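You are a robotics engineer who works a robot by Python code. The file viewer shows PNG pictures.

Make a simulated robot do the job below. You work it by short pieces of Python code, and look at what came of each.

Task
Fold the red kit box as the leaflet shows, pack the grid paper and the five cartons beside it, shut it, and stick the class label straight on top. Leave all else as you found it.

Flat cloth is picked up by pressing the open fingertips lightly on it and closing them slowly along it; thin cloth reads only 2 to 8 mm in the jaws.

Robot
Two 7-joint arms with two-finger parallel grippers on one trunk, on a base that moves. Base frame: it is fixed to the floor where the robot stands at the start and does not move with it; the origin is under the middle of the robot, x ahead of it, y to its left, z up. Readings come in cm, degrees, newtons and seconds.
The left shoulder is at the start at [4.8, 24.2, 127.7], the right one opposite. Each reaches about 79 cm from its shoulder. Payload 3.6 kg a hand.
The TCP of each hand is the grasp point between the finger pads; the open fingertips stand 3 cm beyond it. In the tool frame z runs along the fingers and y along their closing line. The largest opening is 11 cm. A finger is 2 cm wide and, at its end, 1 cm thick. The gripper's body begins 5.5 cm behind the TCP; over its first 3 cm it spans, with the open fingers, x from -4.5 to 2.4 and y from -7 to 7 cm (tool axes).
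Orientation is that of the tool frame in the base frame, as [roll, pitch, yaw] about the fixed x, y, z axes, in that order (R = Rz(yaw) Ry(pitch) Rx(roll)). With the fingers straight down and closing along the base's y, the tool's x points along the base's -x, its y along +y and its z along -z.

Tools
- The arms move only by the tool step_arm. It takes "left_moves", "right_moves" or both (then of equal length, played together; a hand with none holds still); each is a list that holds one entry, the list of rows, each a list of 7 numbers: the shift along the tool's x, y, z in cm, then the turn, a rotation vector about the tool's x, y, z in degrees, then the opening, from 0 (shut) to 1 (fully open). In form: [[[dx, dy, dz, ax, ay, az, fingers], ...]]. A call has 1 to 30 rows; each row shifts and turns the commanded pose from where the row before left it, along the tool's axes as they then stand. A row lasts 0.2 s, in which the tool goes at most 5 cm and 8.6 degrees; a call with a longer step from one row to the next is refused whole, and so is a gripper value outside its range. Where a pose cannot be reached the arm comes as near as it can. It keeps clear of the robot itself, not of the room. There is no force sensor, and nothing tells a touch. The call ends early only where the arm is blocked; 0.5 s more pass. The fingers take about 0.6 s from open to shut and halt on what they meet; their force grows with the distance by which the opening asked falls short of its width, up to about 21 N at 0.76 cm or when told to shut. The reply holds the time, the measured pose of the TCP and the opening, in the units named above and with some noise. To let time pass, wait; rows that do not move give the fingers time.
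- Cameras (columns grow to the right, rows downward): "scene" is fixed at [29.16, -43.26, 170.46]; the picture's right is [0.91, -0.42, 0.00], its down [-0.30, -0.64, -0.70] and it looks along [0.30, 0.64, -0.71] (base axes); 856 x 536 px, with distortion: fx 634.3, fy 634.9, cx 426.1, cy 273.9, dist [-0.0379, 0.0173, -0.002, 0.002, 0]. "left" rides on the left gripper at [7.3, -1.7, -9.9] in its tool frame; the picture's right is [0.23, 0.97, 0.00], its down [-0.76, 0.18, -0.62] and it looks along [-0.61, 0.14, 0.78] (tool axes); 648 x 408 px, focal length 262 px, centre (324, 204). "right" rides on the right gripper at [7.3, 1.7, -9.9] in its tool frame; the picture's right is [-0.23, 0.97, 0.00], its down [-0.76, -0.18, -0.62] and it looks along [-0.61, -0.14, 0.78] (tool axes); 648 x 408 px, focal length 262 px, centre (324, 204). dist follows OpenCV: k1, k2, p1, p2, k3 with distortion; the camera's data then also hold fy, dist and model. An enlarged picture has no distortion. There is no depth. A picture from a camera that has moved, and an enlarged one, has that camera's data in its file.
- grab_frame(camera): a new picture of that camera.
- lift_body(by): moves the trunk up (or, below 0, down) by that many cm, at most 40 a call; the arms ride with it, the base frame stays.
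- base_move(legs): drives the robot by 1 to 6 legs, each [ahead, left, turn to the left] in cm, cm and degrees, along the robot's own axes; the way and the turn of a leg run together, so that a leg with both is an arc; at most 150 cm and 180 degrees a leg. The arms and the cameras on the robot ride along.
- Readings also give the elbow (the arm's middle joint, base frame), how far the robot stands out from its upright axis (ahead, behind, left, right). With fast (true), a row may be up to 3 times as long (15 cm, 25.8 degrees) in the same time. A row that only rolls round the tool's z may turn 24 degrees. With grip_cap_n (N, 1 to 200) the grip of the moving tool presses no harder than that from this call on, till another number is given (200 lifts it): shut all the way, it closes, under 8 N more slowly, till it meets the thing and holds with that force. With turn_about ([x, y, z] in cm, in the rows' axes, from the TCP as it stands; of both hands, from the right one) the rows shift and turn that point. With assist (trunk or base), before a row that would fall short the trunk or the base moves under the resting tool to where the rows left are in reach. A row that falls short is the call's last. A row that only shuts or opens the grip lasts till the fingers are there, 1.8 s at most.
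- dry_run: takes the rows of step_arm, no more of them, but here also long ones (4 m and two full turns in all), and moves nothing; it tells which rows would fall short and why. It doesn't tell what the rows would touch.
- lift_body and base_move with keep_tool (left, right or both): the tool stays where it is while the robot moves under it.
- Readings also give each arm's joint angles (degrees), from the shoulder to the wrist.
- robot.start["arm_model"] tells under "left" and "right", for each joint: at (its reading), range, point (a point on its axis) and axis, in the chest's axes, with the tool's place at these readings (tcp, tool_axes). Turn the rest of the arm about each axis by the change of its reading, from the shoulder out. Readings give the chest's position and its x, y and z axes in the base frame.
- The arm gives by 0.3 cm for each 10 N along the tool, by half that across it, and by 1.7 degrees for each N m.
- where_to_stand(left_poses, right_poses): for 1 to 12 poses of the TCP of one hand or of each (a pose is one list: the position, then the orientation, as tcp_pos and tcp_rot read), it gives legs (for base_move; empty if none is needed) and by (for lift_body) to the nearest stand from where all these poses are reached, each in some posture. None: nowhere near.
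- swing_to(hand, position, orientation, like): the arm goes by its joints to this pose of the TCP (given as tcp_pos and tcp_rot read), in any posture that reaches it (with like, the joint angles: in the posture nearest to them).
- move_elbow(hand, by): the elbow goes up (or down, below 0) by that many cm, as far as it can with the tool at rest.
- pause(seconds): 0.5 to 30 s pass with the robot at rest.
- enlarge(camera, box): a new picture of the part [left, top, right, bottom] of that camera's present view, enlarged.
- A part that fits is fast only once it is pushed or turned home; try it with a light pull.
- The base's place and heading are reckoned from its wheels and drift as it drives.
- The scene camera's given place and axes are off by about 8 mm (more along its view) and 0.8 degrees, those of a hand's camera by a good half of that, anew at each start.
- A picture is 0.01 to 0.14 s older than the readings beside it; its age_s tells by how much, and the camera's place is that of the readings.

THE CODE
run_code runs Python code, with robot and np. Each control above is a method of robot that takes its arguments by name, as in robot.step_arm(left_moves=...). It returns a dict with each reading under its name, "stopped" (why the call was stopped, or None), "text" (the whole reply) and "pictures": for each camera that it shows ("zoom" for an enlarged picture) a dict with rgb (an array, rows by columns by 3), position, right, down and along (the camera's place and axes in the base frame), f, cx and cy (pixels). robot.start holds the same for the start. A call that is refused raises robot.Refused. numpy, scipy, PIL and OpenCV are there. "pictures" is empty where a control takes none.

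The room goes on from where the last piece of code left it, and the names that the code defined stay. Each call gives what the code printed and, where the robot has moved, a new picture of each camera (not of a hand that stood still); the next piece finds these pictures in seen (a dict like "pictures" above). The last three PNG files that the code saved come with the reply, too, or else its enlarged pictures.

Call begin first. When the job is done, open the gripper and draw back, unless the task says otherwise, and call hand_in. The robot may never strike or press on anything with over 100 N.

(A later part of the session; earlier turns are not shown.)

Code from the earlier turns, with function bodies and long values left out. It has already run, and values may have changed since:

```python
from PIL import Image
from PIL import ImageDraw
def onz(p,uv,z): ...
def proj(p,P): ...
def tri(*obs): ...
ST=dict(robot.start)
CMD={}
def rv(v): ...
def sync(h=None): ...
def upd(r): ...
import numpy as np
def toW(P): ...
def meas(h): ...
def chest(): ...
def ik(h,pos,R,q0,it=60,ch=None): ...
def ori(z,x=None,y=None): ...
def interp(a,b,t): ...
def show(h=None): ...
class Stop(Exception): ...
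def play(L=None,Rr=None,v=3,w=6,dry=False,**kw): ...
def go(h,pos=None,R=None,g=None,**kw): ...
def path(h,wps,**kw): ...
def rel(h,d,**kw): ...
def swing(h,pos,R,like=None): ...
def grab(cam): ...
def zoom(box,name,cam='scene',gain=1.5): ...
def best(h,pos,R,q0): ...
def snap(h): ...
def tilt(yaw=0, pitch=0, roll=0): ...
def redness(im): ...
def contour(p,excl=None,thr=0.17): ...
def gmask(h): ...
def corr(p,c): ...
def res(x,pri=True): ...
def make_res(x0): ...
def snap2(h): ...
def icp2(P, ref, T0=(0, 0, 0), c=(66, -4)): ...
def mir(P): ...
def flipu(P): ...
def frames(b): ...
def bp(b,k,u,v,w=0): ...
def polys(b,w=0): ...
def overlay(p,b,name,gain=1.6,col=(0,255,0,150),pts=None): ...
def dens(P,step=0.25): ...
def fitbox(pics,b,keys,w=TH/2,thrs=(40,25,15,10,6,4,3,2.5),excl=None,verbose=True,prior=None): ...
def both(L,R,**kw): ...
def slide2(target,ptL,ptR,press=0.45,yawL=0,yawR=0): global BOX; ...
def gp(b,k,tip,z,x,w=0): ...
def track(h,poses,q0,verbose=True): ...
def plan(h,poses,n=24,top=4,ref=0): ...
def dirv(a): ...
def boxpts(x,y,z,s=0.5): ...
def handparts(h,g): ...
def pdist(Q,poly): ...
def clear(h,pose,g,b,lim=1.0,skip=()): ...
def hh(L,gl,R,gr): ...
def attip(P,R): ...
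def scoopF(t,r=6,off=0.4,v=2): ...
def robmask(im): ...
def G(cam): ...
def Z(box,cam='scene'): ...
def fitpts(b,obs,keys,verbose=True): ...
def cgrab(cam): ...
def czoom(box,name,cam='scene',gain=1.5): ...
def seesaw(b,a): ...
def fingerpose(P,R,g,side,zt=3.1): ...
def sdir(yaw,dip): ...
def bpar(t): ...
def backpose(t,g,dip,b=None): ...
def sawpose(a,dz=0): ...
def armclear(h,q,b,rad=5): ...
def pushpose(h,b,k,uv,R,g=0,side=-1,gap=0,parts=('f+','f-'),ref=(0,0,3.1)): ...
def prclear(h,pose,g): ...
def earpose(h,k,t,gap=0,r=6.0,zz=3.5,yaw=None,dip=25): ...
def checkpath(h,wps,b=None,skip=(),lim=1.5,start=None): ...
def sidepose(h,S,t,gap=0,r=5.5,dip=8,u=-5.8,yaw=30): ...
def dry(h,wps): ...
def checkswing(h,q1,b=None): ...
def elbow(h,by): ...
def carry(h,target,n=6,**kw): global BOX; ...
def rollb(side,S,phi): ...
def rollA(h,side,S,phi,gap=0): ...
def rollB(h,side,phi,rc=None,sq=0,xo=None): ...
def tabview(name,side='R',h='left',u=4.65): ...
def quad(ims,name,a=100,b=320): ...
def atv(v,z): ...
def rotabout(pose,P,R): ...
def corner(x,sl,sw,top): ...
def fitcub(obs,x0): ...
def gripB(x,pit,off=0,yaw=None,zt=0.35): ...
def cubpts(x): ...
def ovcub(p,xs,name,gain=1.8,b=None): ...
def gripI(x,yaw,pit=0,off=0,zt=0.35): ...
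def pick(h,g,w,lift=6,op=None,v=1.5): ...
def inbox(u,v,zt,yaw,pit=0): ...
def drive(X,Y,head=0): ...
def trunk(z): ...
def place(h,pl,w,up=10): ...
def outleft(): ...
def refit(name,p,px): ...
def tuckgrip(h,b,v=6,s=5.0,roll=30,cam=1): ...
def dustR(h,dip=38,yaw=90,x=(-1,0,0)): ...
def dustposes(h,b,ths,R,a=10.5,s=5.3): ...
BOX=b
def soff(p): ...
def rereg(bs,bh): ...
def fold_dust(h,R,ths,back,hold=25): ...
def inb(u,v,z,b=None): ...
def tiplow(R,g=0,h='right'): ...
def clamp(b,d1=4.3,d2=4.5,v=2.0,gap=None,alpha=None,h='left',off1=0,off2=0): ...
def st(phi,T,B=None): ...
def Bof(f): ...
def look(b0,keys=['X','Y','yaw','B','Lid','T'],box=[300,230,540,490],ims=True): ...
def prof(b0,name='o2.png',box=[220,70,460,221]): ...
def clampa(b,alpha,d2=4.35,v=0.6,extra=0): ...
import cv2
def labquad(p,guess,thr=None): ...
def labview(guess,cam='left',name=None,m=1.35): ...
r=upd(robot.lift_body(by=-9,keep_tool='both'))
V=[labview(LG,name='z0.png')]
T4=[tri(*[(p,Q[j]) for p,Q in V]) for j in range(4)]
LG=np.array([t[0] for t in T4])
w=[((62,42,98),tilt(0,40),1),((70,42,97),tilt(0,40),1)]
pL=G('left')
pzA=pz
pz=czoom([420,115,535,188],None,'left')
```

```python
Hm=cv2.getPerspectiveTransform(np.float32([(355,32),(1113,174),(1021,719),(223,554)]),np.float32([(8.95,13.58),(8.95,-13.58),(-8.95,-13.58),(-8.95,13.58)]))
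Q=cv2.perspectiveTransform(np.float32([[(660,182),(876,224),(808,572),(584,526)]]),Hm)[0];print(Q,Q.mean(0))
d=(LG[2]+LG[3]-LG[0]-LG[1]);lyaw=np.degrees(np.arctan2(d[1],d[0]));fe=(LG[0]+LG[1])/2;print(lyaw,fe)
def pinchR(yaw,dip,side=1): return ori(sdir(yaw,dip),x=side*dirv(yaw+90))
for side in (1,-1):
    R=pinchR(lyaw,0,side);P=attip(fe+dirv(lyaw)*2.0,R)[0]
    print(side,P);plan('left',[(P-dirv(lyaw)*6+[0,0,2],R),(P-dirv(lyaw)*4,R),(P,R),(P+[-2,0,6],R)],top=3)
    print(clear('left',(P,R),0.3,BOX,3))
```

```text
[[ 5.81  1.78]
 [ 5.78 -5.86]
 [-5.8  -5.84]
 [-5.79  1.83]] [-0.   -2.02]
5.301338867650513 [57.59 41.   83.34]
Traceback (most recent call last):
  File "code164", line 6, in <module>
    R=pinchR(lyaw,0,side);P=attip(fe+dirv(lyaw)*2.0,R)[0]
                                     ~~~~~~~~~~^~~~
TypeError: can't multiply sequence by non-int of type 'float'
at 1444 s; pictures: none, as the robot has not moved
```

```python
def dv(a): return np.array([np.cos(np.radians(a)),np.sin(np.radians(a)),0])
def pinchR(yaw,dip,side=1): return ori(sdir(yaw,dip),x=side*dv(yaw+90))
for side in (1,-1):
    R=pinchR(lyaw,0,side);P=attip(fe+dv(lyaw)*2.0,R)[0]
    print(side,P);plan('left',[(P-dv(lyaw)*6+[0,0,2],R),(P-dv(lyaw)*4,R),(P,R),(P+[-2,0,6],R)],top=3)
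    print(clear('left',(P,R),0.3,BOX,3))
show()
```

```text
1 [56.49 40.9  83.34]
m 21 [ -5  31  -7 122 -41 -32  -7] [  6  29 -10 109 -43 -28  -7] [  5  38 -11 122 -26 -40 -11] elbow [ 4.2  47.88 84.4 ] [ 9.29 50.68 85.65]
m 21 [ 39  68 -73 122 -32 -80  47] [ 45  61 -73 109 -33 -71  47] [ 46  68 -70 122 -24 -73  40] elbow [16.89 59.89 98.3 ] [18.37 60.04 99.62]
m 21 [  0  48 -21 122 -44 -49  17] [ 12  43 -26 109 -45 -43  16] [ 10  50 -22 122 -30 -50   8] elbow [ 7.59 54.34 88.95] [11.42 55.12 89.7 ]
{'body:table': 0.7}
-1 [56.49 40.9  83.34]
m 21 [ -5   5  10 122  16 -18  91] [  6   6   8 109  15 -15  90] [  5   5  11 122  19 -29  94] elbow [ 3.31 35.07 80.34] [ 8.52 35.49 79.71]
m 21 [  3  52 -27 122 109  54  -6] [ 15  46 -30 109 111  46  -4] [ 13  54 -27 122 122  54 -14] elbow [ 8.94 55.85 90.49] [12.48 56.49 91.41]
m 21 [  67   68 -106  122  102   91    5] [  70   61 -105  109  108   83   12] [  75   69 -104  122  113   83    5] elbow [ 21.    59.91 101.8 ] [ 21.75  60.14 103.68]
{'body:table': 0.7}
left pos [69.75 42.27 97.19] z [ 0.64 -0.   -0.77] x [-0.77  0.01 -0.64] gap 10.78 err [-0.25  0.27  0.19] 0.4 deg q [ 75  43 -42  83  75 -92  52]
right pos [ 34.1  -27.94  98.06] z [ 0.29  0.17 -0.94] x [-0.82 -0.47 -0.34] gap 6.59 err [ 0.01  0.01 -0.01] 0.0 deg q [ 52 118 -38 144 123 -65  23]
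at 1444 s; pictures: none, as the robot has not moved
```

```python
RP=pinchR(lyaw,1.5,1);PG=attip(fe+dv(lyaw)*2.0+[0,0,0.2],RP)[0]
Rm=interp(CMD['left'],(PG,RP),0.5)[1]
w=[((58,42,97),CMD['left'][1],0.6),((52,41,93),Rm,0.4),(PG-dv(lyaw)*6+[0,0,5],RP,0.3),(PG-dv(lyaw)*5+[0,0,0.6],RP,0.3)]
checkpath('left',w);dry('left',w)
path('left',w);robot.pause(seconds=0.5);show()
pL=G('left');uv=proj(pL,LG);print(uv)
c=uv.mean(0);pz=czoom([c[0]-80,c[1]-50,c[0]+80,c[1]+50],None,'left')
I=Image.fromarray(np.clip(pz['rgb']*1.6,0,255).astype(np.uint8));D=ImageDraw.Draw(I)
for u,v in proj(pz,LG)-.5: D.ellipse([u-3,v-3,u+3,v+3],outline=(0,255,0))
I.save('z1.png');print(proj(pz,LG))
```

```text
left clear {} ik 0.0 [ 38  66 -71 120 -32 -76  45]
every row is in reach
left pos [51.31 40.56 84.13] z [ 1.    0.09 -0.02] x [-0.09  1.    0.01] gap 3.29 err [-0.2   0.12 -0.1 ] 0.4 deg q [ 37  67 -70 120 -32 -76  46]
right pos [ 34.09 -27.96  98.07] z [ 0.29  0.17 -0.94] x [-0.82 -0.47 -0.34] gap 6.59 err [-0.   -0.01  0.  ] 0.0 deg q [ 52 118 -38 144 123 -65  23]
[[306.61 188.46]
 [330.63  80.06]
 [331.66  47.78]
 [314.29 126.93]]
[[269.75 521.74]
 [367.07  82.69]
 [371.21 -48.05]
 [300.88 272.55]]
at 1450 s; pictures: scene, left, z1.png
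```

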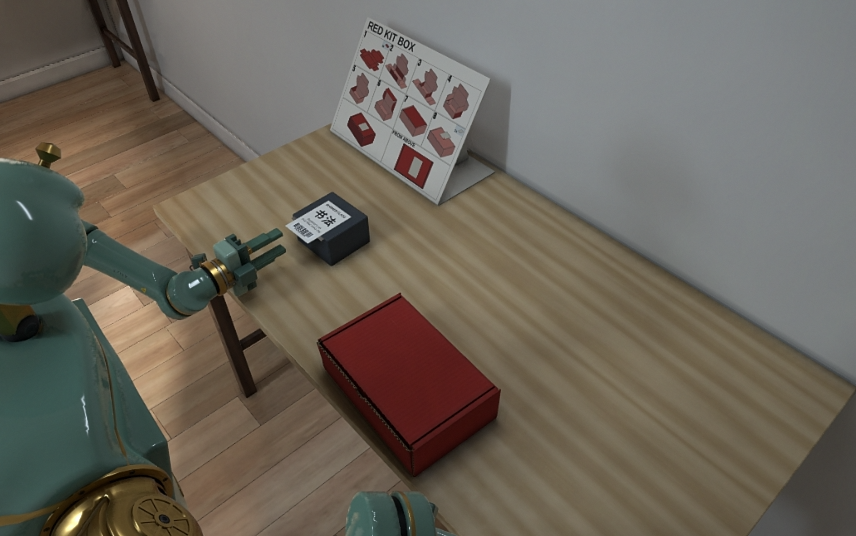

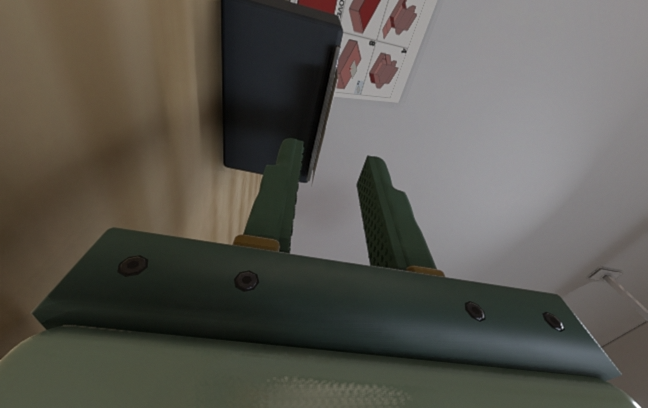

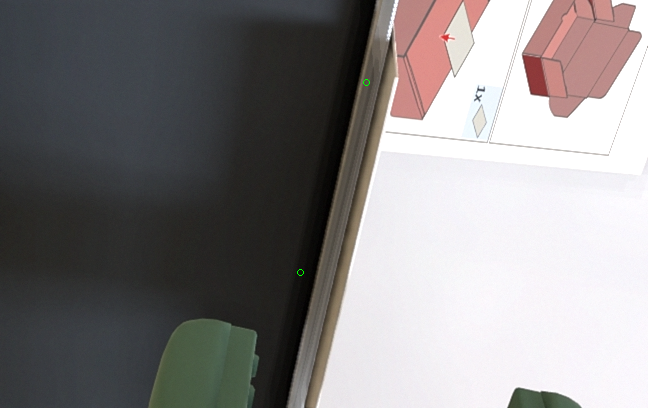

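```python
for p,Q in V: print(np.round(onz(p,Q,83.78)[:,:2],2).tolist())
print(tri((pz,(396,78)),(V[0][0],V[0][1][1]),(V[1][0],V[1][1][1]),(V[2][0],V[2][1][1])))
LG2=np.mean([onz(p,Q,83.78) for p,Q in V[:2]],0);fe=(LG2[0]+LG2[1])/2;d=(LG2[2]+LG2[3]-LG2[0]-LG2[1]);lyaw=np.degrees(np.arctan2(d[1],d[0]));print(fe,lyaw)
RP=pinchR(lyaw,1.0,1);PG=attip(fe+dv(lyaw)*2.0+[0,0,0.05],RP)[0];print(PG)
path('left',[(PG-dv(lyaw)*3,RP,0.25),(PG,RP,0.25)],v=0.6);robot.pause(seconds=0.5);show()
pz=czoom([260,60,420,160],'z1.png','left',1.8)
ps=czoom([255,180,375,270],'z2.png','scene',1.4)
```

```text
[[57.63, 37.15], [56.94, 44.72], [68.31, 45.74], [68.99, 38.2]]
[[57.9, 37.48], [57.2, 45.09], [68.57, 46.09], [69.3, 38.54]]
[[57.11, 37.28], [56.39, 44.59], [67.67, 45.71], [68.23, 38.29]]
(array([57.15, 44.9 , 83.51]), [0.22, 0.08, 0.11, 0.22])
[57.42 41.11 83.78] 5.176319643623586
[56.32 41.01 83.88]
left pos [56.1  41.04 84.02] z [ 1.    0.09 -0.01] x [-0.09  1.    0.01] gap 2.81 err [-0.22  0.03  0.14] 0.5 deg q [ 42  62 -69 111 -33 -69  43]
right pos [ 34.1  -27.95  98.05] z [ 0.29  0.17 -0.94] x [-0.82 -0.47 -0.34] gap 6.59 err [ 0.01 -0.   -0.02] 0.0 deg q [ 52 118 -38 144 123 -65  23]
at 1453 s; pictures: scene, left, z1.png, z2.png
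```

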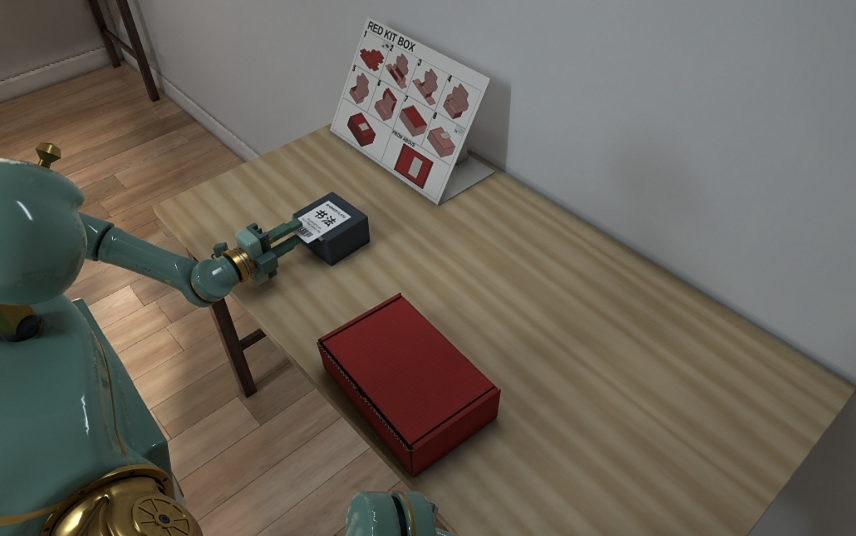

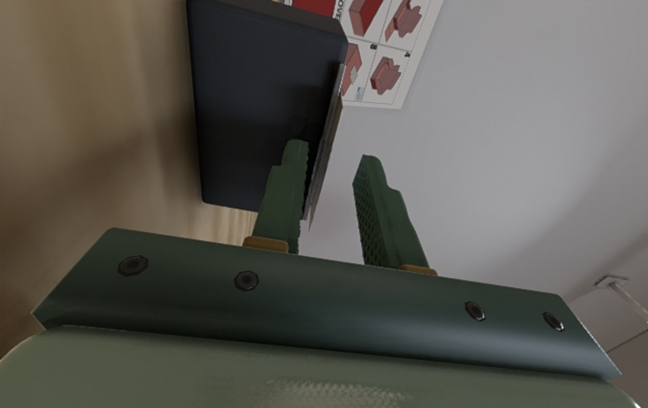

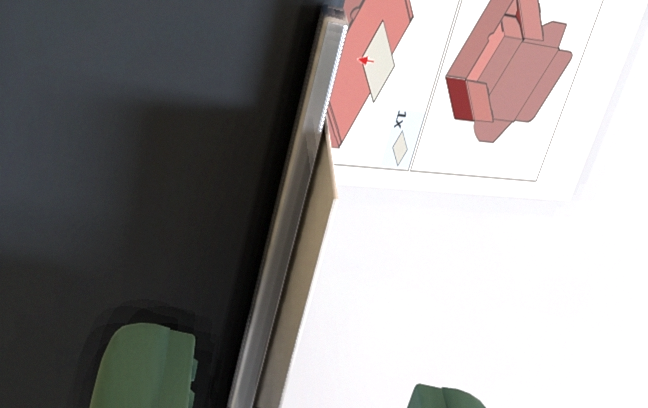

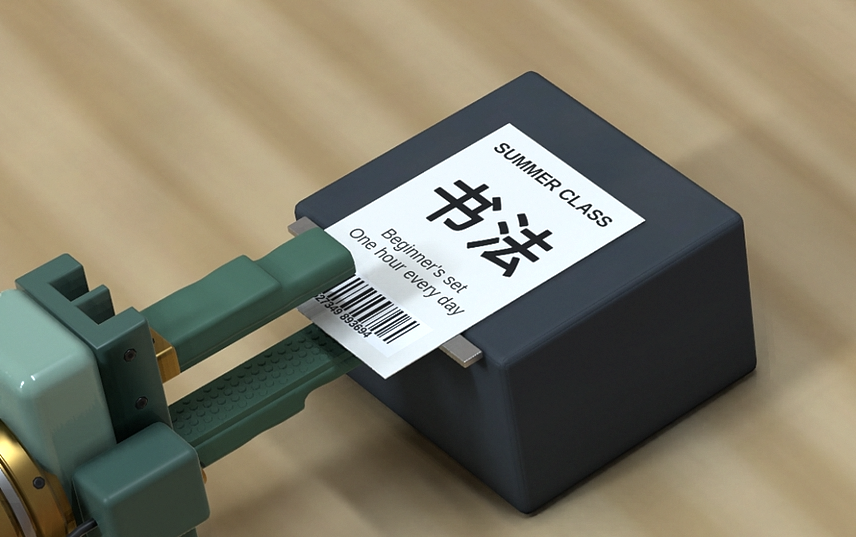

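```python
rel('left',[0.1,0,-0.15],v=0.3)
path('left',[(None,None,0.12),(None,None,0.05),(None,None,0.0)]);robot.pause(seconds=0.6)
upd(robot.pause(seconds=0.5));show()
ps=czoom([255,180,375,270],'z1.png','scene',1.4)
pz=czoom([260,60,420,160],'z0.png','left',1.8)
rel('left',[-0.5,0,1.0],v=0.25);show()
ps=czoom([255,180,375,270],'z2.png','scene',1.4)
```

```text
left pos [56.21 41.05 83.76] z [ 1.    0.09 -0.01] x [-0.09  1.    0.  ] gap 0.0 err [-0.22  0.04  0.03] 0.2 deg q [ 42  62 -69 111 -33 -68  43]
right pos [ 34.1  -27.95  98.05] z [ 0.29  0.17 -0.94] x [-0.82 -0.47 -0.34] gap 6.59 err [ 0.01 -0.   -0.02] 0.0 deg q [ 52 118 -38 144 123 -65  23]
left pos [55.67 41.13 84.77] z [ 1.    0.09 -0.01] x [-0.09  1.    0.  ] gap 0.0 err [-0.26  0.12  0.04] 0.2 deg q [ 41  63 -68 113 -31 -69  42]
right pos [ 34.1  -27.95  98.05] z [ 0.29  0.17 -0.94] x [-0.82 -0.47 -0.34] gap 6.59 err [ 0.01 -0.   -0.02] 0.0 deg q [ 52 118 -38 144 123 -65  23]
at 1457 s; pictures: scene, left, z1.png, z0.png, z2.png
```

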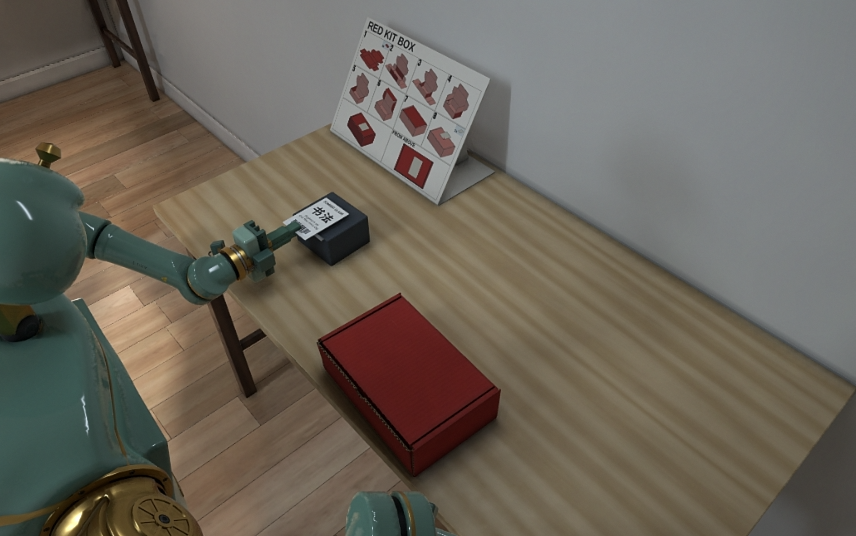

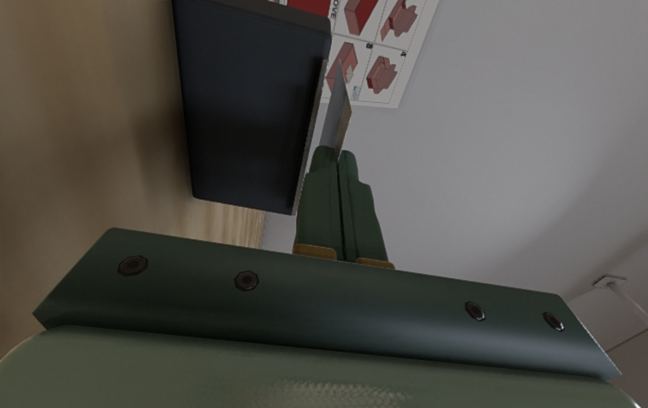

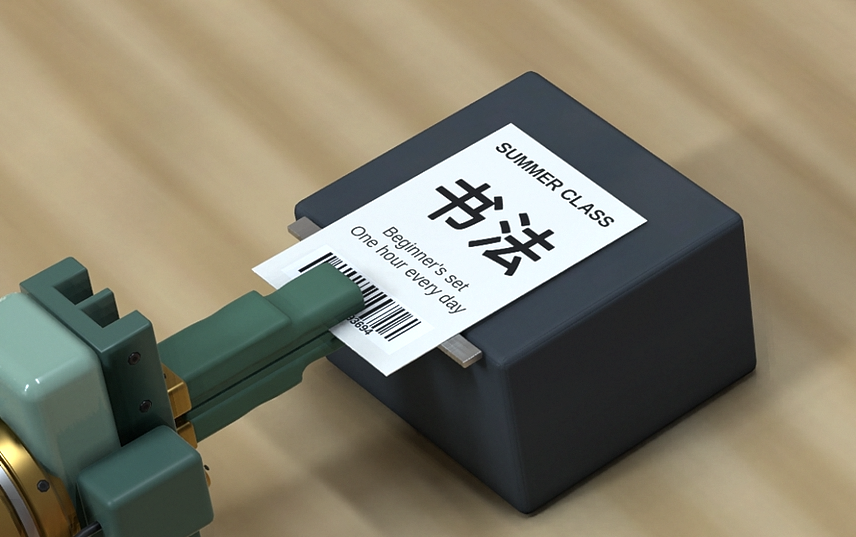

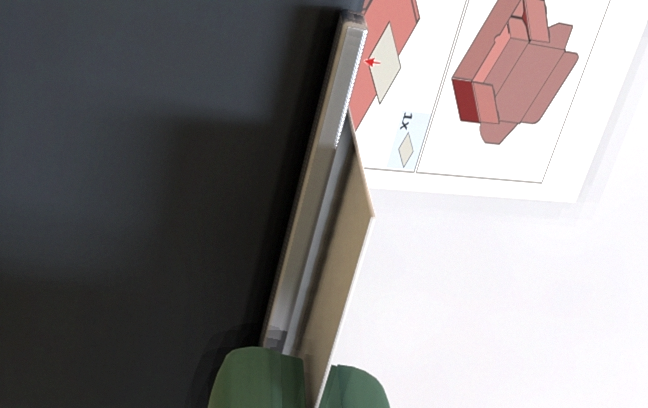

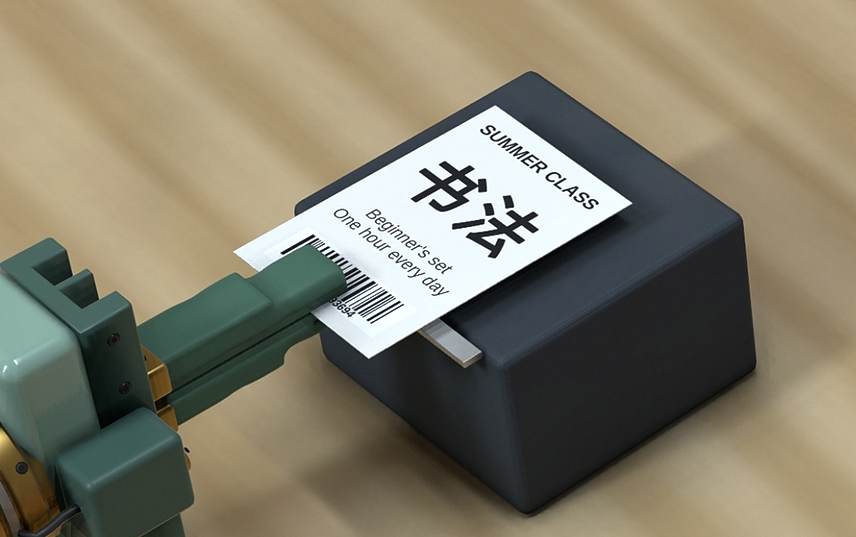

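```python
path('left',[(CMD['left'][0]+[-2,0,4],RP,0),(CMD['left'][0]+[-3,-3,10],RP,0)],v=1.0)
pz=czoom([250,40,420,170],'z0.png','left',1.8)
show()
```

```text
left pos [52.69 38.07 94.54] z [ 1.    0.09 -0.01] x [-0.09  1.    0.  ] gap 0.0 err [-0.23  0.06 -0.19] 0.2 deg q [ 46  70 -64 134 -12 -79  30]
right pos [ 34.1  -27.95  98.04] z [ 0.29  0.17 -0.94] x [-0.82 -0.47 -0.34] gap 6.59 err [ 0.01 -0.   -0.03] 0.0 deg q [ 52 118 -38 144 123 -65  23]
at 1460 s; pictures: scene, left, z0.png
```

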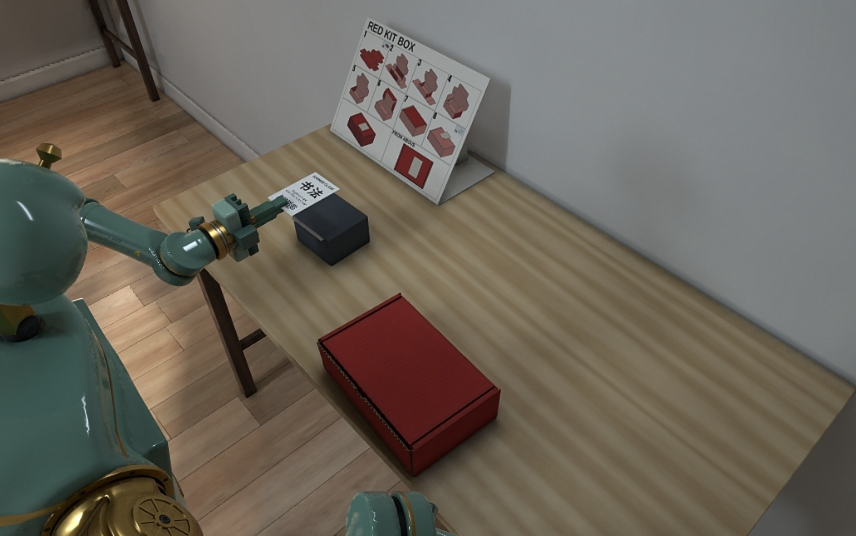

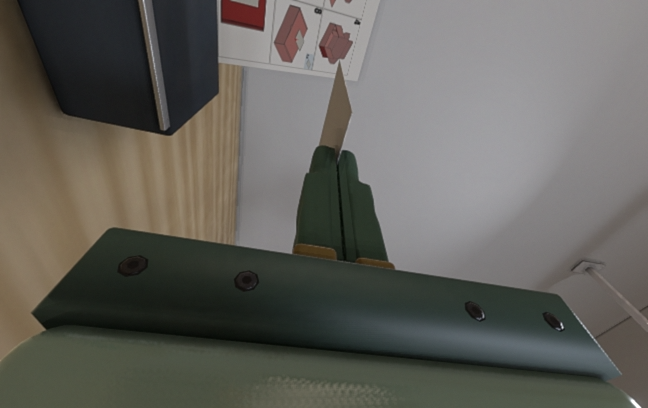

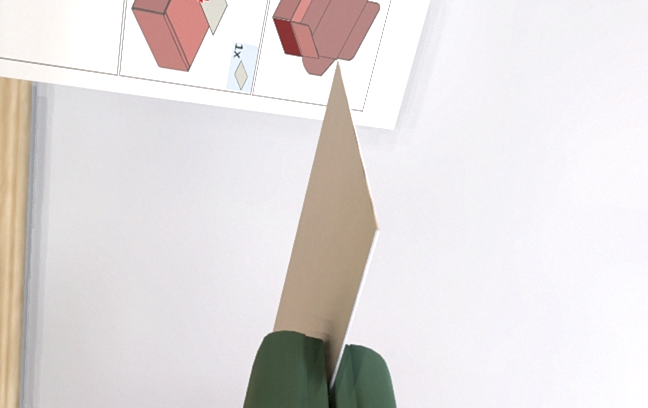

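```python
ch0=chest();x,y,hd=ST['robot x, y, heading'];B0=toW([x,y,0]);print(B0,ch0[0])
RPl=pinchR(-1.75,7,1);Pl=np.array([47.6,-1.3,86.2]);RN=tilt(30,15);Pn=np.array([57.8,-2,87.7])
for bx,by in ((-3,-6),(-3,-12),(-6,-10),(-1,-14),(-4,-16)):
    ch=(ch0[0]+[bx-B0[0],by-B0[1],0],ch0[1])
    q,e=ik('left',Pl,RPl,np.array(ST['left_joint angles'],float),ch=ch);q3,e3=ik('left',Pl+[-5,0,3],RPl,q,ch=ch);q2,e2=ik('right',Pn,RN,np.array([70,30,-60,80,110,-100,60.]),ch=ch)
    print(bx,by,np.round(q).astype(int),round(e,1),np.round(q3).astype(int),round(e3,1),np.round(q2).astype(int),round(e2,1))
```

```text
[-0.25  7.73  0.  ] [  7.85   7.87 111.01]
-3 -6 [ 44  22 -76 117 -15 -98  18] 0.0 [  40   21  -77  128  -15 -108   14] 0.0 [  86    2  -71   67   92 -105   63] 0.0
-3 -12 [ 43  34 -74 123 -15 -94  19] 0.0 [  39   34  -74  135  -14 -103   16] 0.0 [  88  -10  -71   53   89 -101   60] 0.0
-6 -10 [ 47  29 -74 117 -13 -91  18] 0.0 [  42   29  -73  129  -12 -101   15] 0.0 [ 89 -11 -69  44  88 -99  52] 0.0
-1 -14 [ 41  38 -75 128 -16 -94  21] 0.0 [  36   39  -75  139  -16 -103   18] 0.0 [  88  -12  -73   55   90 -102   65] 0.0
-4 -16 [ 44  41 -73 125 -15 -88  21] 0.0 [ 39  43 -72 137 -14 -97  18] 0.0 [ 93 -21 -74  30  90 -93  50] 2.0
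at 1460 s; pictures: none, as the robot has not moved
```

```python
drive(-3,-8,0.2)
Hv=(np.array([47.6,-1.3,90.0]),pinchR(-1.75,0,1))
w=[((48,12,94),pinchR(0,0,1),0),(Hv[0]+[0,0,3],Hv[1],0),(Hv[0],Hv[1],0)]
checkpath('left',w);dry('left',w+[(Pl,RPl,0),(Pl+[-5,0,1],RPl,0),(Pl+[-5,0,6],RPl,0)])
path('left',w,v=1.5)
VR=(np.array([55,-12,101]),tilt(70,10))
q=best('right',VR[0],VR[1],np.array([80,25,-70,80,110,-100,20.]));checkswing('right',q)
show()
```

```text
base [-2.96 -8.01] 0.2
left clear {} ik 0.0 [ 46  27 -76 122 -19 -98  18]
every row is in reach
right ik [ 103   16  -72   77  128 -120   33] 0.01 elbow [ 38.06 -37.9  111.39]
swing {'printer': 45.9, 'hand': 9.8} mid [ 39.78 -42.4   96.74] [ 47.89 -35.49  95.91] [ 53.48 -24.35  97.37]
left pos [47.79 -1.07 89.92] z [ 1.   -0.03 -0.  ] x [0.03 1.   0.  ] gap 0.0 err [ 0.19  0.23 -0.08] 0.1 deg q [ 45  27 -75 122 -20 -97  18]
right pos [ 31.22 -44.05  98.15] z [ 0.29  0.17 -0.94] x [-0.82 -0.47 -0.34] gap 6.59 err [0.07 0.06 0.04] 0.0 deg q [ 52 118 -38 144 123 -65  23]
at 1466 s; pictures: scene, right, left
```

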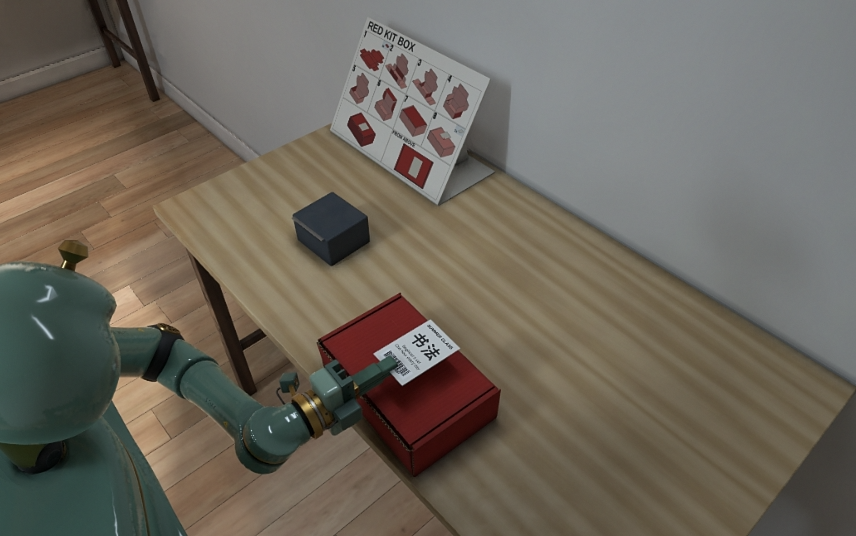

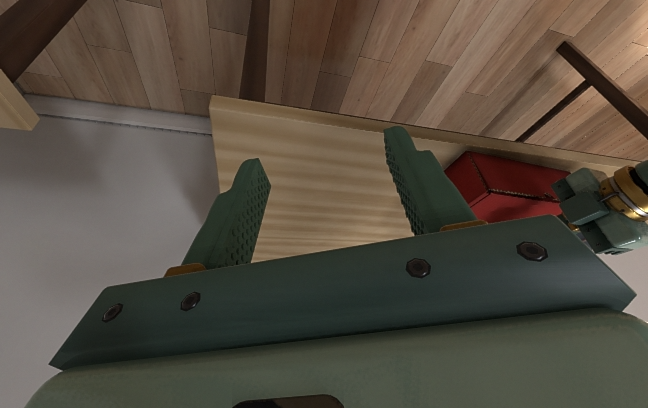

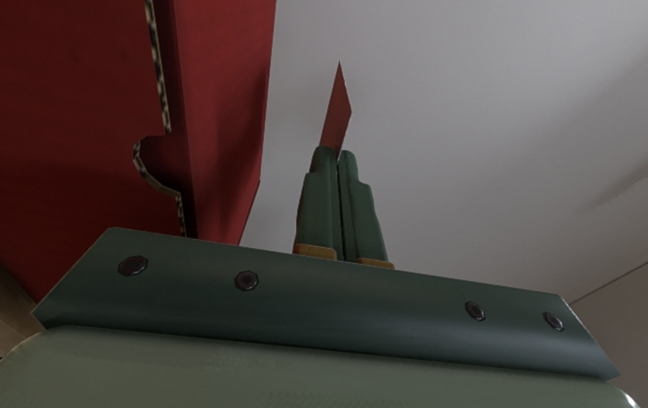

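```python
SB=[305,280,515,490]
ps=Z([310,280,510,480]);Image.fromarray(np.clip(ps['rgb']*1.5,0,255).astype(np.uint8)).save('z0.png');psA=ps;LA=meas('left');print(LA)
swing('right',VR[0],VR[1],q);go('right',None,None,1.0);robot.pause(seconds=0.5)
pR=G('right');show()
```

```text
(array([47.79, -1.07, 89.92]), array([[ 0.03,  0.  ,  1.  ],
       [ 1.  , -0.  , -0.03],
       [ 0.  ,  1.  , -0.  ]]))
right pos [ 54.82 -12.06 100.98] z [ 0.06  0.16 -0.99] x [-0.34 -0.93 -0.17] gap 6.59 err [-0.18 -0.06 -0.02] 0.2 deg q [ 104   16  -74   77  129 -118   32]
left pos [47.84 -1.05 89.87] z [ 1.   -0.03 -0.  ] x [0.03 1.   0.  ] gap 0.0 err [ 0.24  0.25 -0.13] 0.1 deg q [ 46  27 -76 122 -19 -98  18]
right pos [ 55.06 -11.95 101.06] z [ 0.06  0.16 -0.99] x [-0.34 -0.93 -0.17] gap 11.01 err [0.06 0.05 0.06] 0.1 deg q [ 104   16  -74   77  129 -118   32]
at 1471 s; pictures: scene, right, z0.png
```

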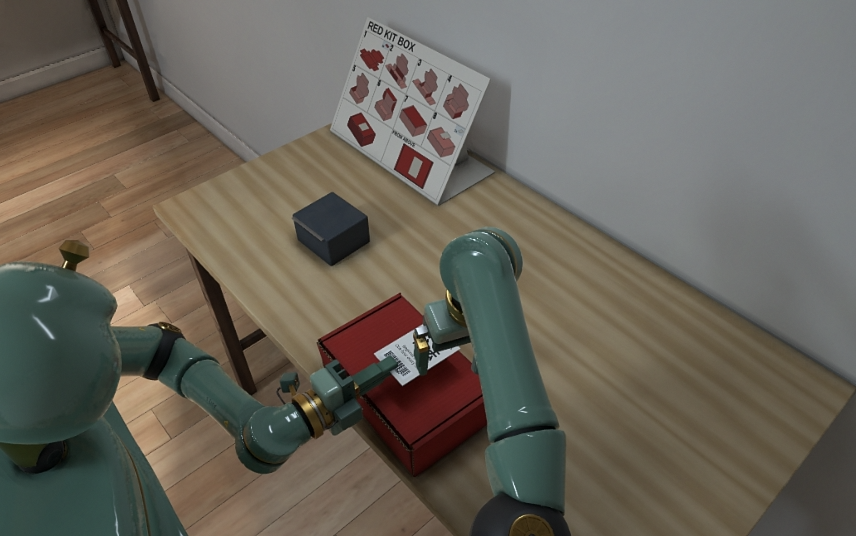

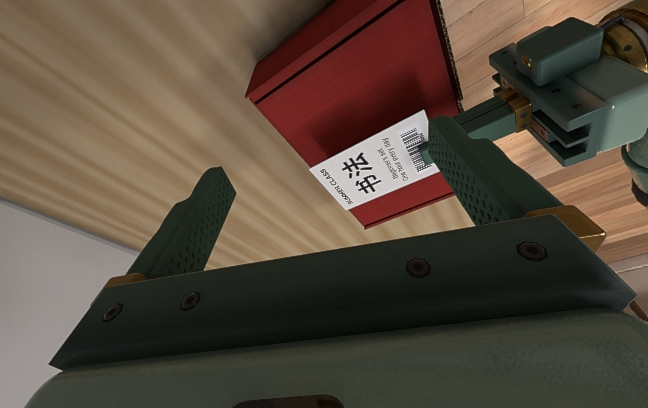

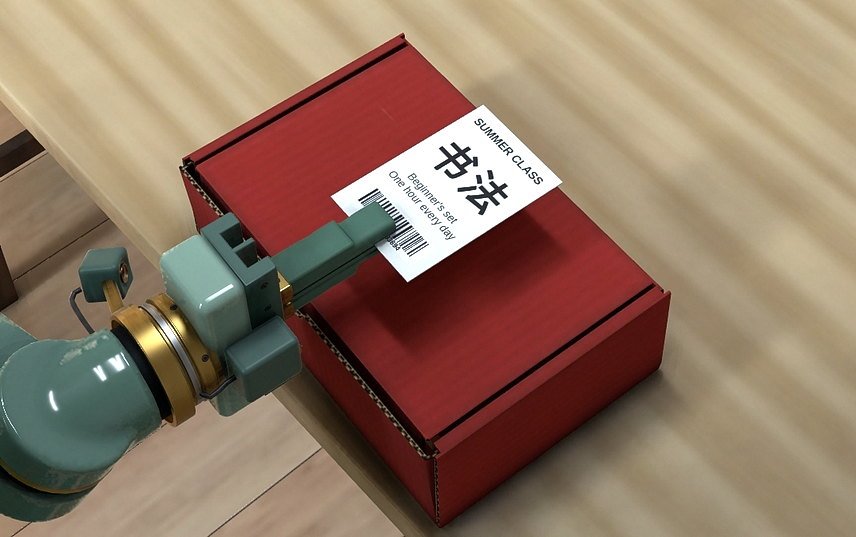

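```python
def rect(P):
    c=P.mean(0);d=(P[2]+P[3]-P[0]-P[1])/2;e=(P[1]+P[2]-P[0]-P[3])/2
    a1=np.degrees(np.arctan2(d[1],d[0]));a2=np.degrees(np.arctan2(e[1],e[0]))-90;l1,l2=np.linalg.norm(d),np.linalg.norm(e)
    return c,(a1*l1**2+a2*l2**2)/(l1**2+l2**2),l1,l2
Lq=onz(psA,np.array([(408,282),(330,195.5),(484,104),(563,182)]),89.92);print('label',rect(Lq))
lid=onz(psA,np.array([(425,441),(197,167),(407,44),(655,284)]),84.55);print('lid',rect(lid))
out=onz(psA,np.array([(440,454),(183,159),(403,34),(671,291)]),84.55);print('outer',rect(out))
bS=fitbox([psA],dict(BOX,F=87),['X','Y','yaw'],w=0,thrs=(8,6,4,3,2.5))
bR=fitbox([pR],dict(BOX,F=87),['X','Y','yaw'],w=0,thrs=(20,12,8,6,4,3,2.5));overlay(pR,bR,'o1.png')
pz=Z([230,0,480,235],'right');Image.fromarray(np.clip(pz['rgb']*1.5,0,255).astype(np.uint8)).save('z1.png');pzB=pz
```

```text
label (array([55.26, -1.53, 89.92]), np.float64(-2.2615291936797592), np.float64(11.549473399715515), np.float64(7.763134267131166))
lid (array([54.6 ,  0.83, 84.55]), np.float64(-1.953696753933178), np.float64(17.107465238422925), np.float64(24.914284356307608))
outer (array([54.74,  0.8 , 84.55]), np.float64(-1.4854250263049975), np.float64(17.580359433434175), np.float64(27.007284978923))
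{'X': 54.45, 'Y': 0.64, 'yaw': -1.84} res 0.35 used [0.58]
{'X': 54.32, 'Y': 0.4, 'yaw': -1.2} res 0.29 used [0.6]
at 1471 s; pictures: o1.png, z1.png
```

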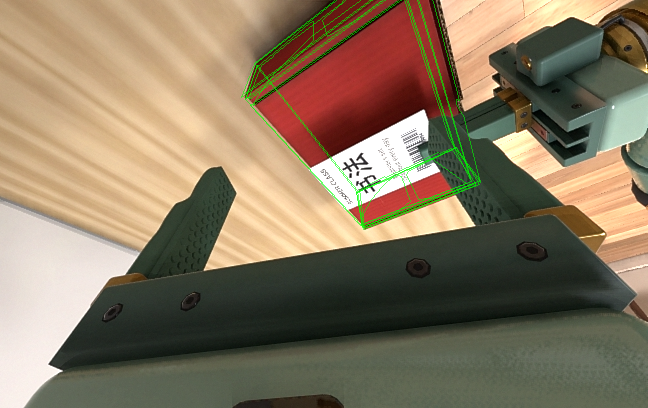

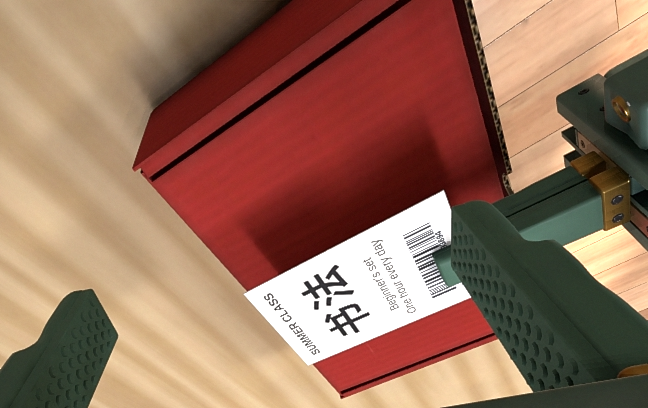

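```python
Lt=(Lq-LA[0])@LA[1];Lt[:,1]=0;print('label in tool',np.round(Lt,2))
def labpose(rear,yaw,dip):
    R=pinchR(yaw,dip,1);return np.array(rear)-R@((Lt[2]+Lt[3])/2),R
byaw=-1.8;ctr=np.array([54.55,0.8,0])+dv(byaw+90)*-2.02;rear=ctr+dv(byaw)*5.8
lyw=-1.72+0.45;off=CMD['left'][0]-meas('left')[0]
pl=labpose(rear+[0,0,84.55+0.55],lyw,8.5);print(pl[0],off,clear('left',pl,0,BOX,1.5))
go('right',(54.5,-14,103),tilt(88,6),1)
go('left',pl[0]+[off[0],off[1],0],pl[1],0,v=0.8);robot.pause(seconds=0.6);upd(robot.pause(seconds=0.5));show()
pR=G('right');pL=czoom([230,30,420,160],'z0.png','left',1.8)
```

```text
label in tool [[-4.08  0.    1.7 ]
 [ 3.73  0.    1.71]
 [ 3.57  0.   13.29]
 [-4.14  0.   13.22]]
[47.18 -0.83 87.06] [-0.24 -0.25  0.13] {'f-:F': 1.2, 'f-:Lid': 0.9, 'f-:T': 1.1}
left pos [47.05 -0.99 87.08] z [ 0.99 -0.03 -0.15] x [0.03 1.   0.  ] gap 0.0 err [0.11 0.08 0.02] 0.3 deg q [ 43  26 -73 123 -12 -99  15]
right pos [ 54.48 -13.97 103.04] z [ 0.    0.11 -0.99] x [-0.04 -0.99 -0.11] gap 11.01 err [-0.02  0.03  0.04] 0.2 deg q [ 106   16  -74   75  137 -128   18]
at 1475 s; pictures: scene, right, left, z0.png
```

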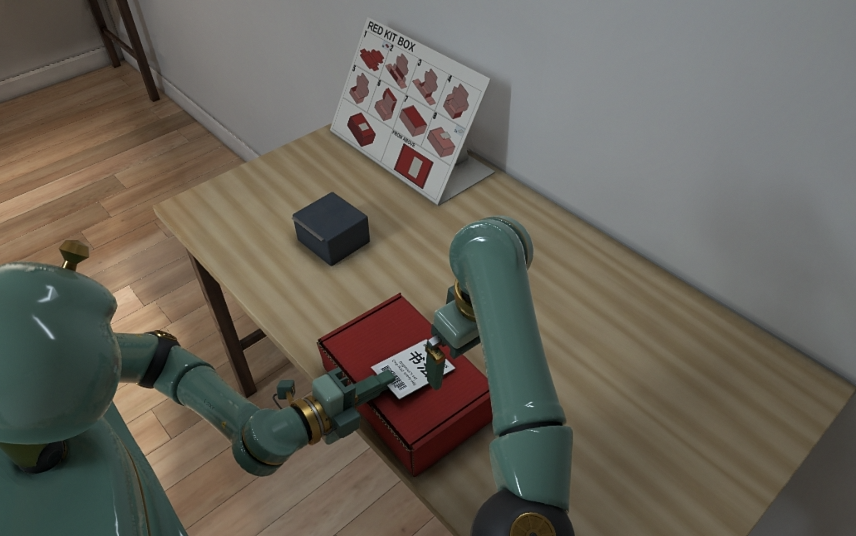

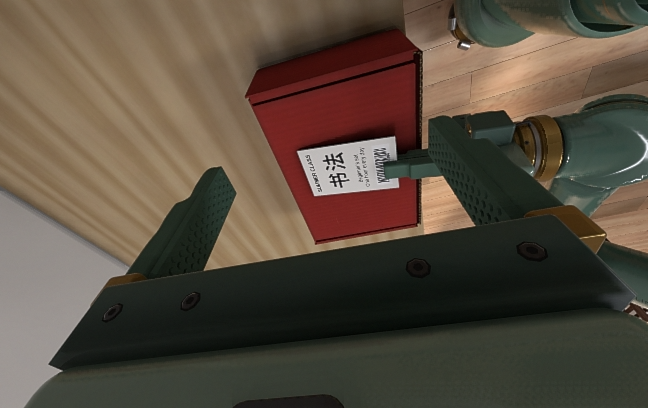

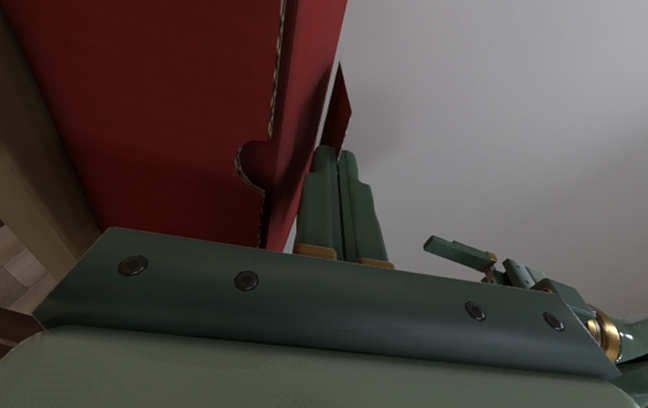

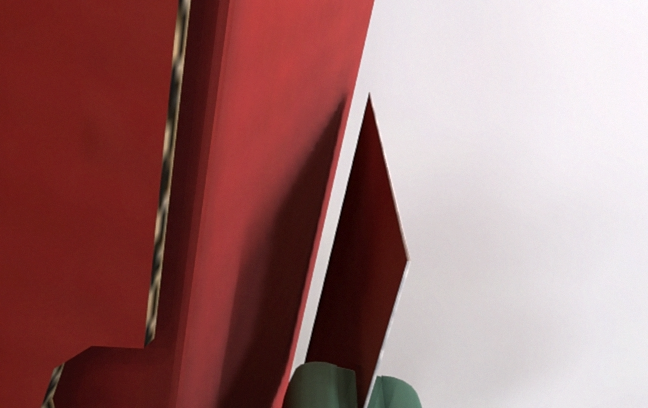

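```python
pz1=Z([235,20,445,152],'right');pz2=Z([265,125,455,255],'right')
for n,p in (('z1.png',pz1),('z2.png',pz2)): Image.fromarray(np.clip(p['rgb']*1.6,0,255).astype(np.uint8)).resize((p['rgb'].shape[1]*2,p['rgb'].shape[0]*2),Image.LANCZOS).save(n)
print(pz1['rgb'].shape,pz2['rgb'].shape)
bR=fitbox([pz1,pz2],dict(bR),['X','Y','yaw','F'],w=0,thrs=(8,6,4,3,2.5));overlay(pz2,bR,'o1.png')
```

```text
(408, 648, 3) (408, 648, 3)
{'X': 54.13, 'Y': 0.41, 'yaw': -1.42, 'F': 88.94} res 0.25 used [0.71, 0.34]
at 1475 s; pictures: z1.png, z2.png, o1.png
```

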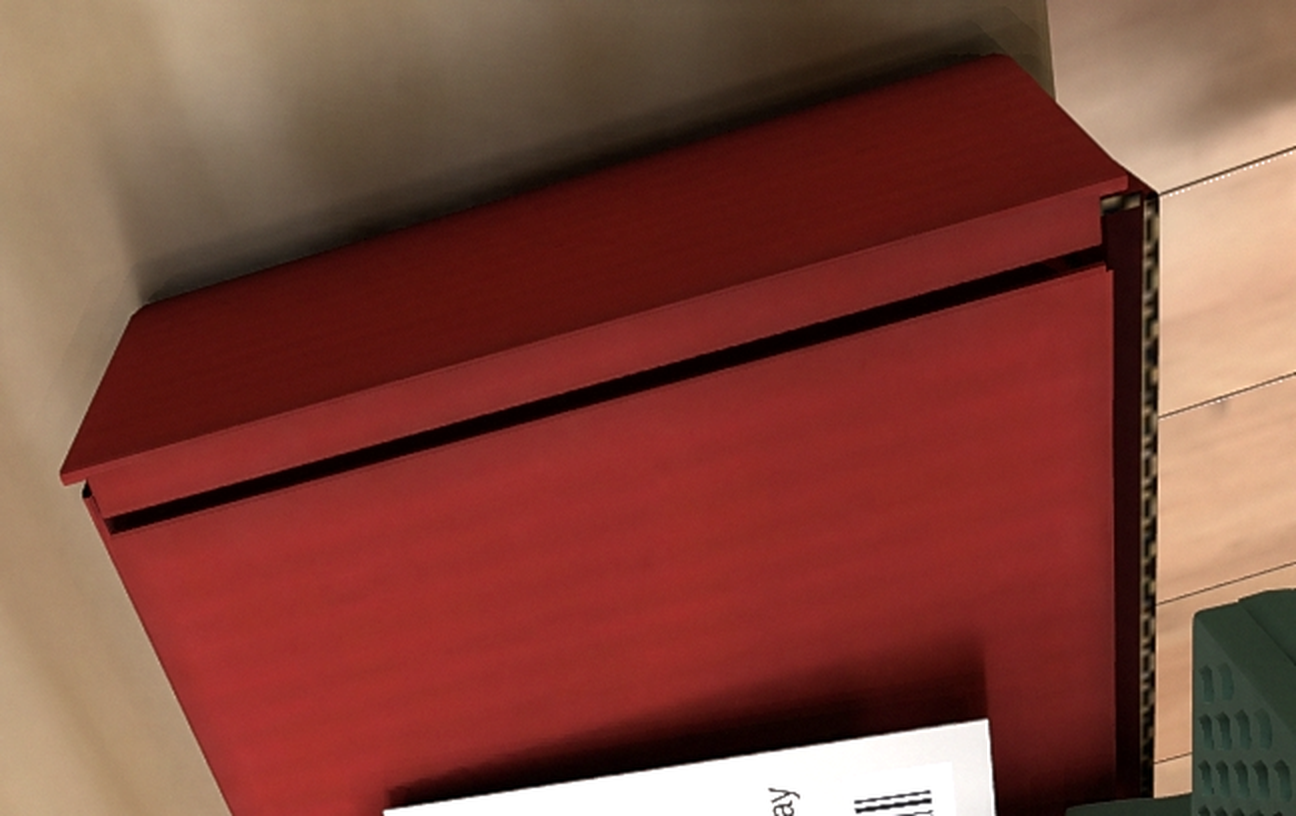

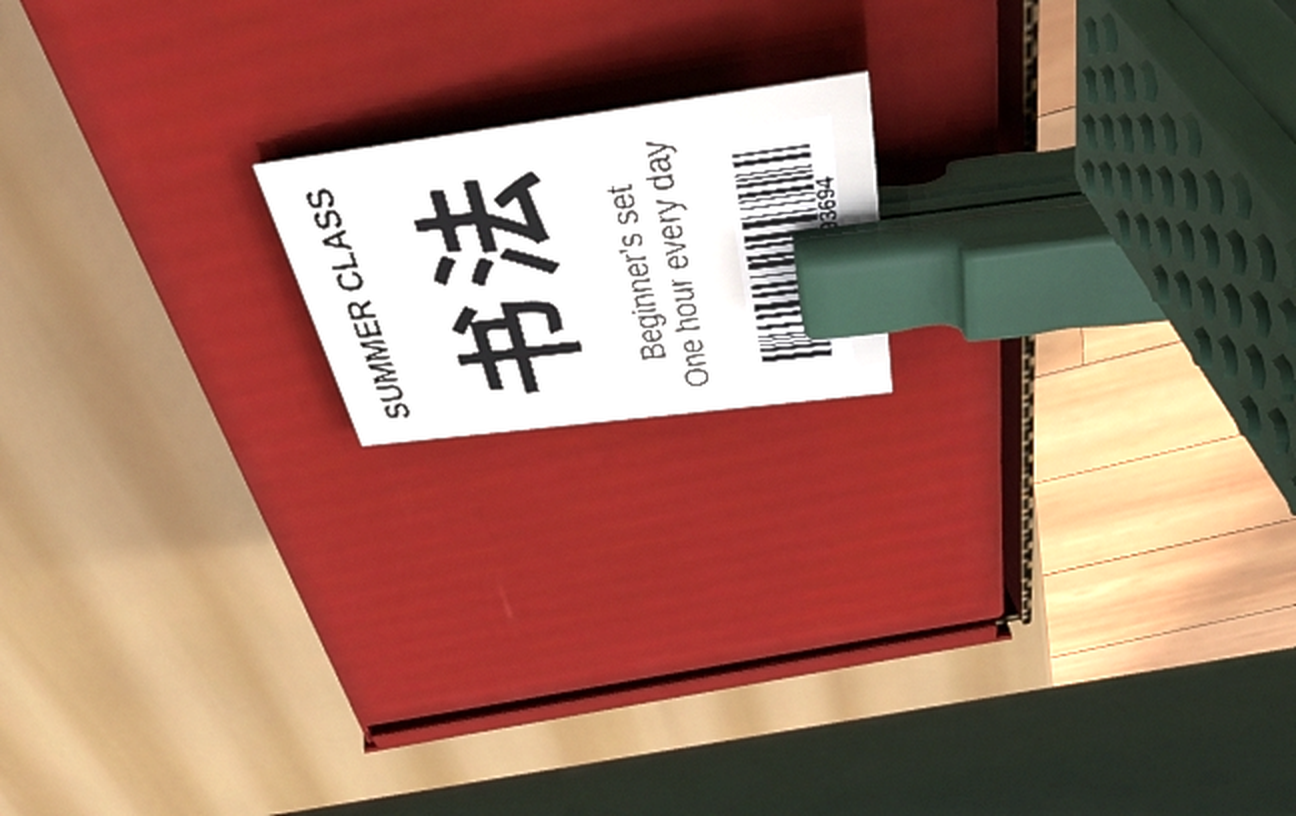

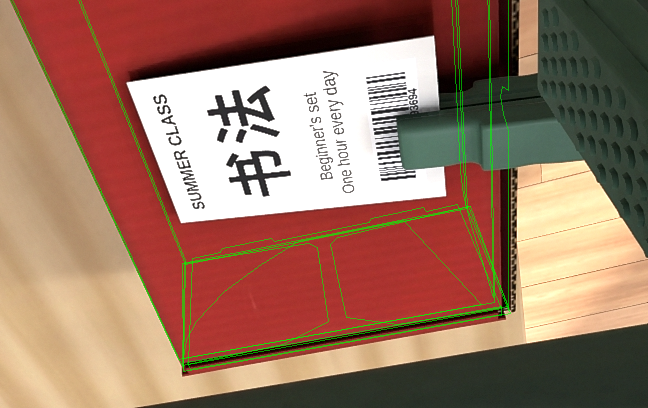

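```python
def oz(p,uv,z): return onz(p,np.array([uv],float)/2,z)[0]
zl=84.55
lid=np.array([oz(pz1,(1113,267),zl),oz(pz2,(1003,613),zl),oz(pz2,(362,727),zl),oz(pz1,(103,536),zl)]);rl=rect(lid);print('lid',rl)
out=np.array([oz(pz1,(1128,177),zl),oz(pz2,(1012,638),zl),oz(pz2,(365,752),zl),oz(pz1,(61,473),zl)]);ro=rect(out);print('outer',ro)
m=meas('left');Lw=Lt@m[1].T+m[0];print(Lw[:,2])
lab=np.array([oz(pz2,uv,z) for uv,z in zip([(868,71.5),(892,393),(362,447),(253,164)],Lw[:,2])]);rb=rect(lab);print('label',rb)
def relb(P,c,yaw): return (P-c)@rv([0,0,yaw])
print(np.round(relb(lab,ro[0],ro[1]),2),np.round(relb(lid,ro[0],ro[1]),2))
# scene check with the two near corners
ps=Z([310,280,510,480]);Image.fromarray(np.clip(ps['rgb']*1.5,0,255).astype(np.uint8)).save('z0.png')
```

```text
lid (array([54.32,  0.56, 84.55]), np.float64(-1.5307616096773573), np.float64(17.282017000655422), np.float64(24.72924159703585))
outer (array([54.32,  0.51, 84.55]), np.float64(-1.514775887524044), np.float64(17.73181471852983), np.float64(27.072387947050036))
[86.81 86.84 85.1  85.09]
label (array([54.16, -1.66, 85.96]), np.float64(-1.372494110403905), np.float64(11.539820541917715), np.float64(7.756285200595712))
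[[-5.79 -6.06  2.26]
 [-5.82  1.68  2.29]
 [ 5.61  1.73  0.55]
 [ 5.6  -6.04  0.54]] [[ -8.63 -12.27   0.  ]
 [ -8.64  12.43   0.  ]
 [  8.63  12.41   0.  ]
 [  8.66 -12.36   0.  ]]
at 1475 s; pictures: z0.png
```

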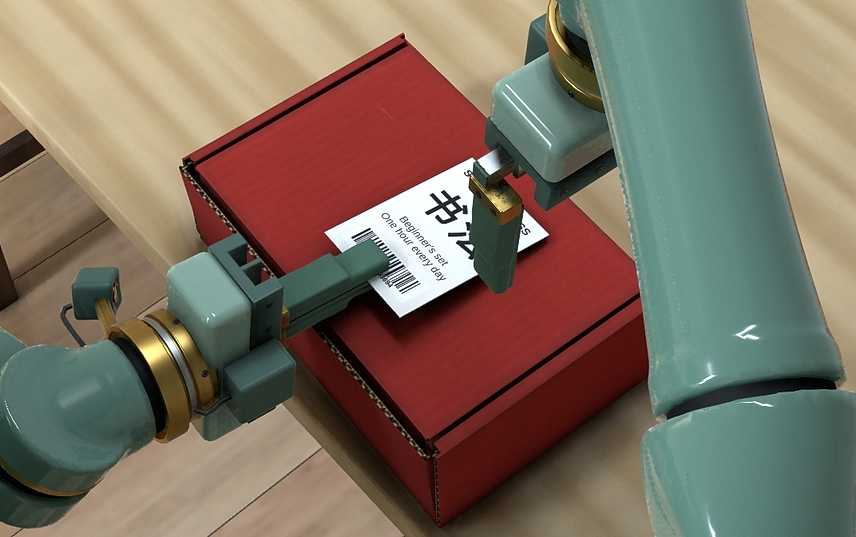

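```python
BOX.update(X=54.25,Y=0.5,yaw=-1.5)
CT=ro[0].copy();CT[2]=0
def ontop(u,v,z): return CT+rv([0,0,-1.5])@np.array([u,v,0.])+[0,0,z]
rel('left',[0.17,0.17,0],v=0.3)
rel('left',[0,0,-0.42],v=0.15);robot.pause(seconds=0.5);upd(robot.pause(seconds=0.5));show()
pL=czoom([230,30,420,160],'z0.png','left',1.8)
pz2=Z([265,125,455,255],'right');Image.fromarray(np.clip(pz2['rgb']*1.6,0,255).astype(np.uint8)).resize((1296,816),Image.LANCZOS).save('z2.png')
RN=rv([0,-6,0])@tilt(88.5,0);print(tiplow(RN))
pin=ontop(4.8,-2,84.75)-tiplow(RN)
wp=[(pin+[0,-3,8],RN,0),(pin+[0,0,1.2],RN,0)];checkpath('right',wp)
```

```text
left pos [47.27 -0.91 86.67] z [ 0.99 -0.03 -0.15] x [0.03 1.   0.  ] gap 0.0 err [ 0.16 -0.01  0.03] 0.3 deg q [ 43  27 -73 122 -13 -98  16]
right pos [ 54.48 -13.97 103.04] z [ 0.    0.11 -0.99] x [-0.04 -0.99 -0.11] gap 11.01 err [-0.02  0.03  0.04] 0.2 deg q [ 106   16  -74   75  137 -128   18]
[-0.67  0.03 -3.19]
right clear {'f+:Lid': 1.5} ik 0.0 [  96  -16  -76   33  103 -108   -7]
at 1477 s; pictures: scene, left, z0.png, z2.png
```

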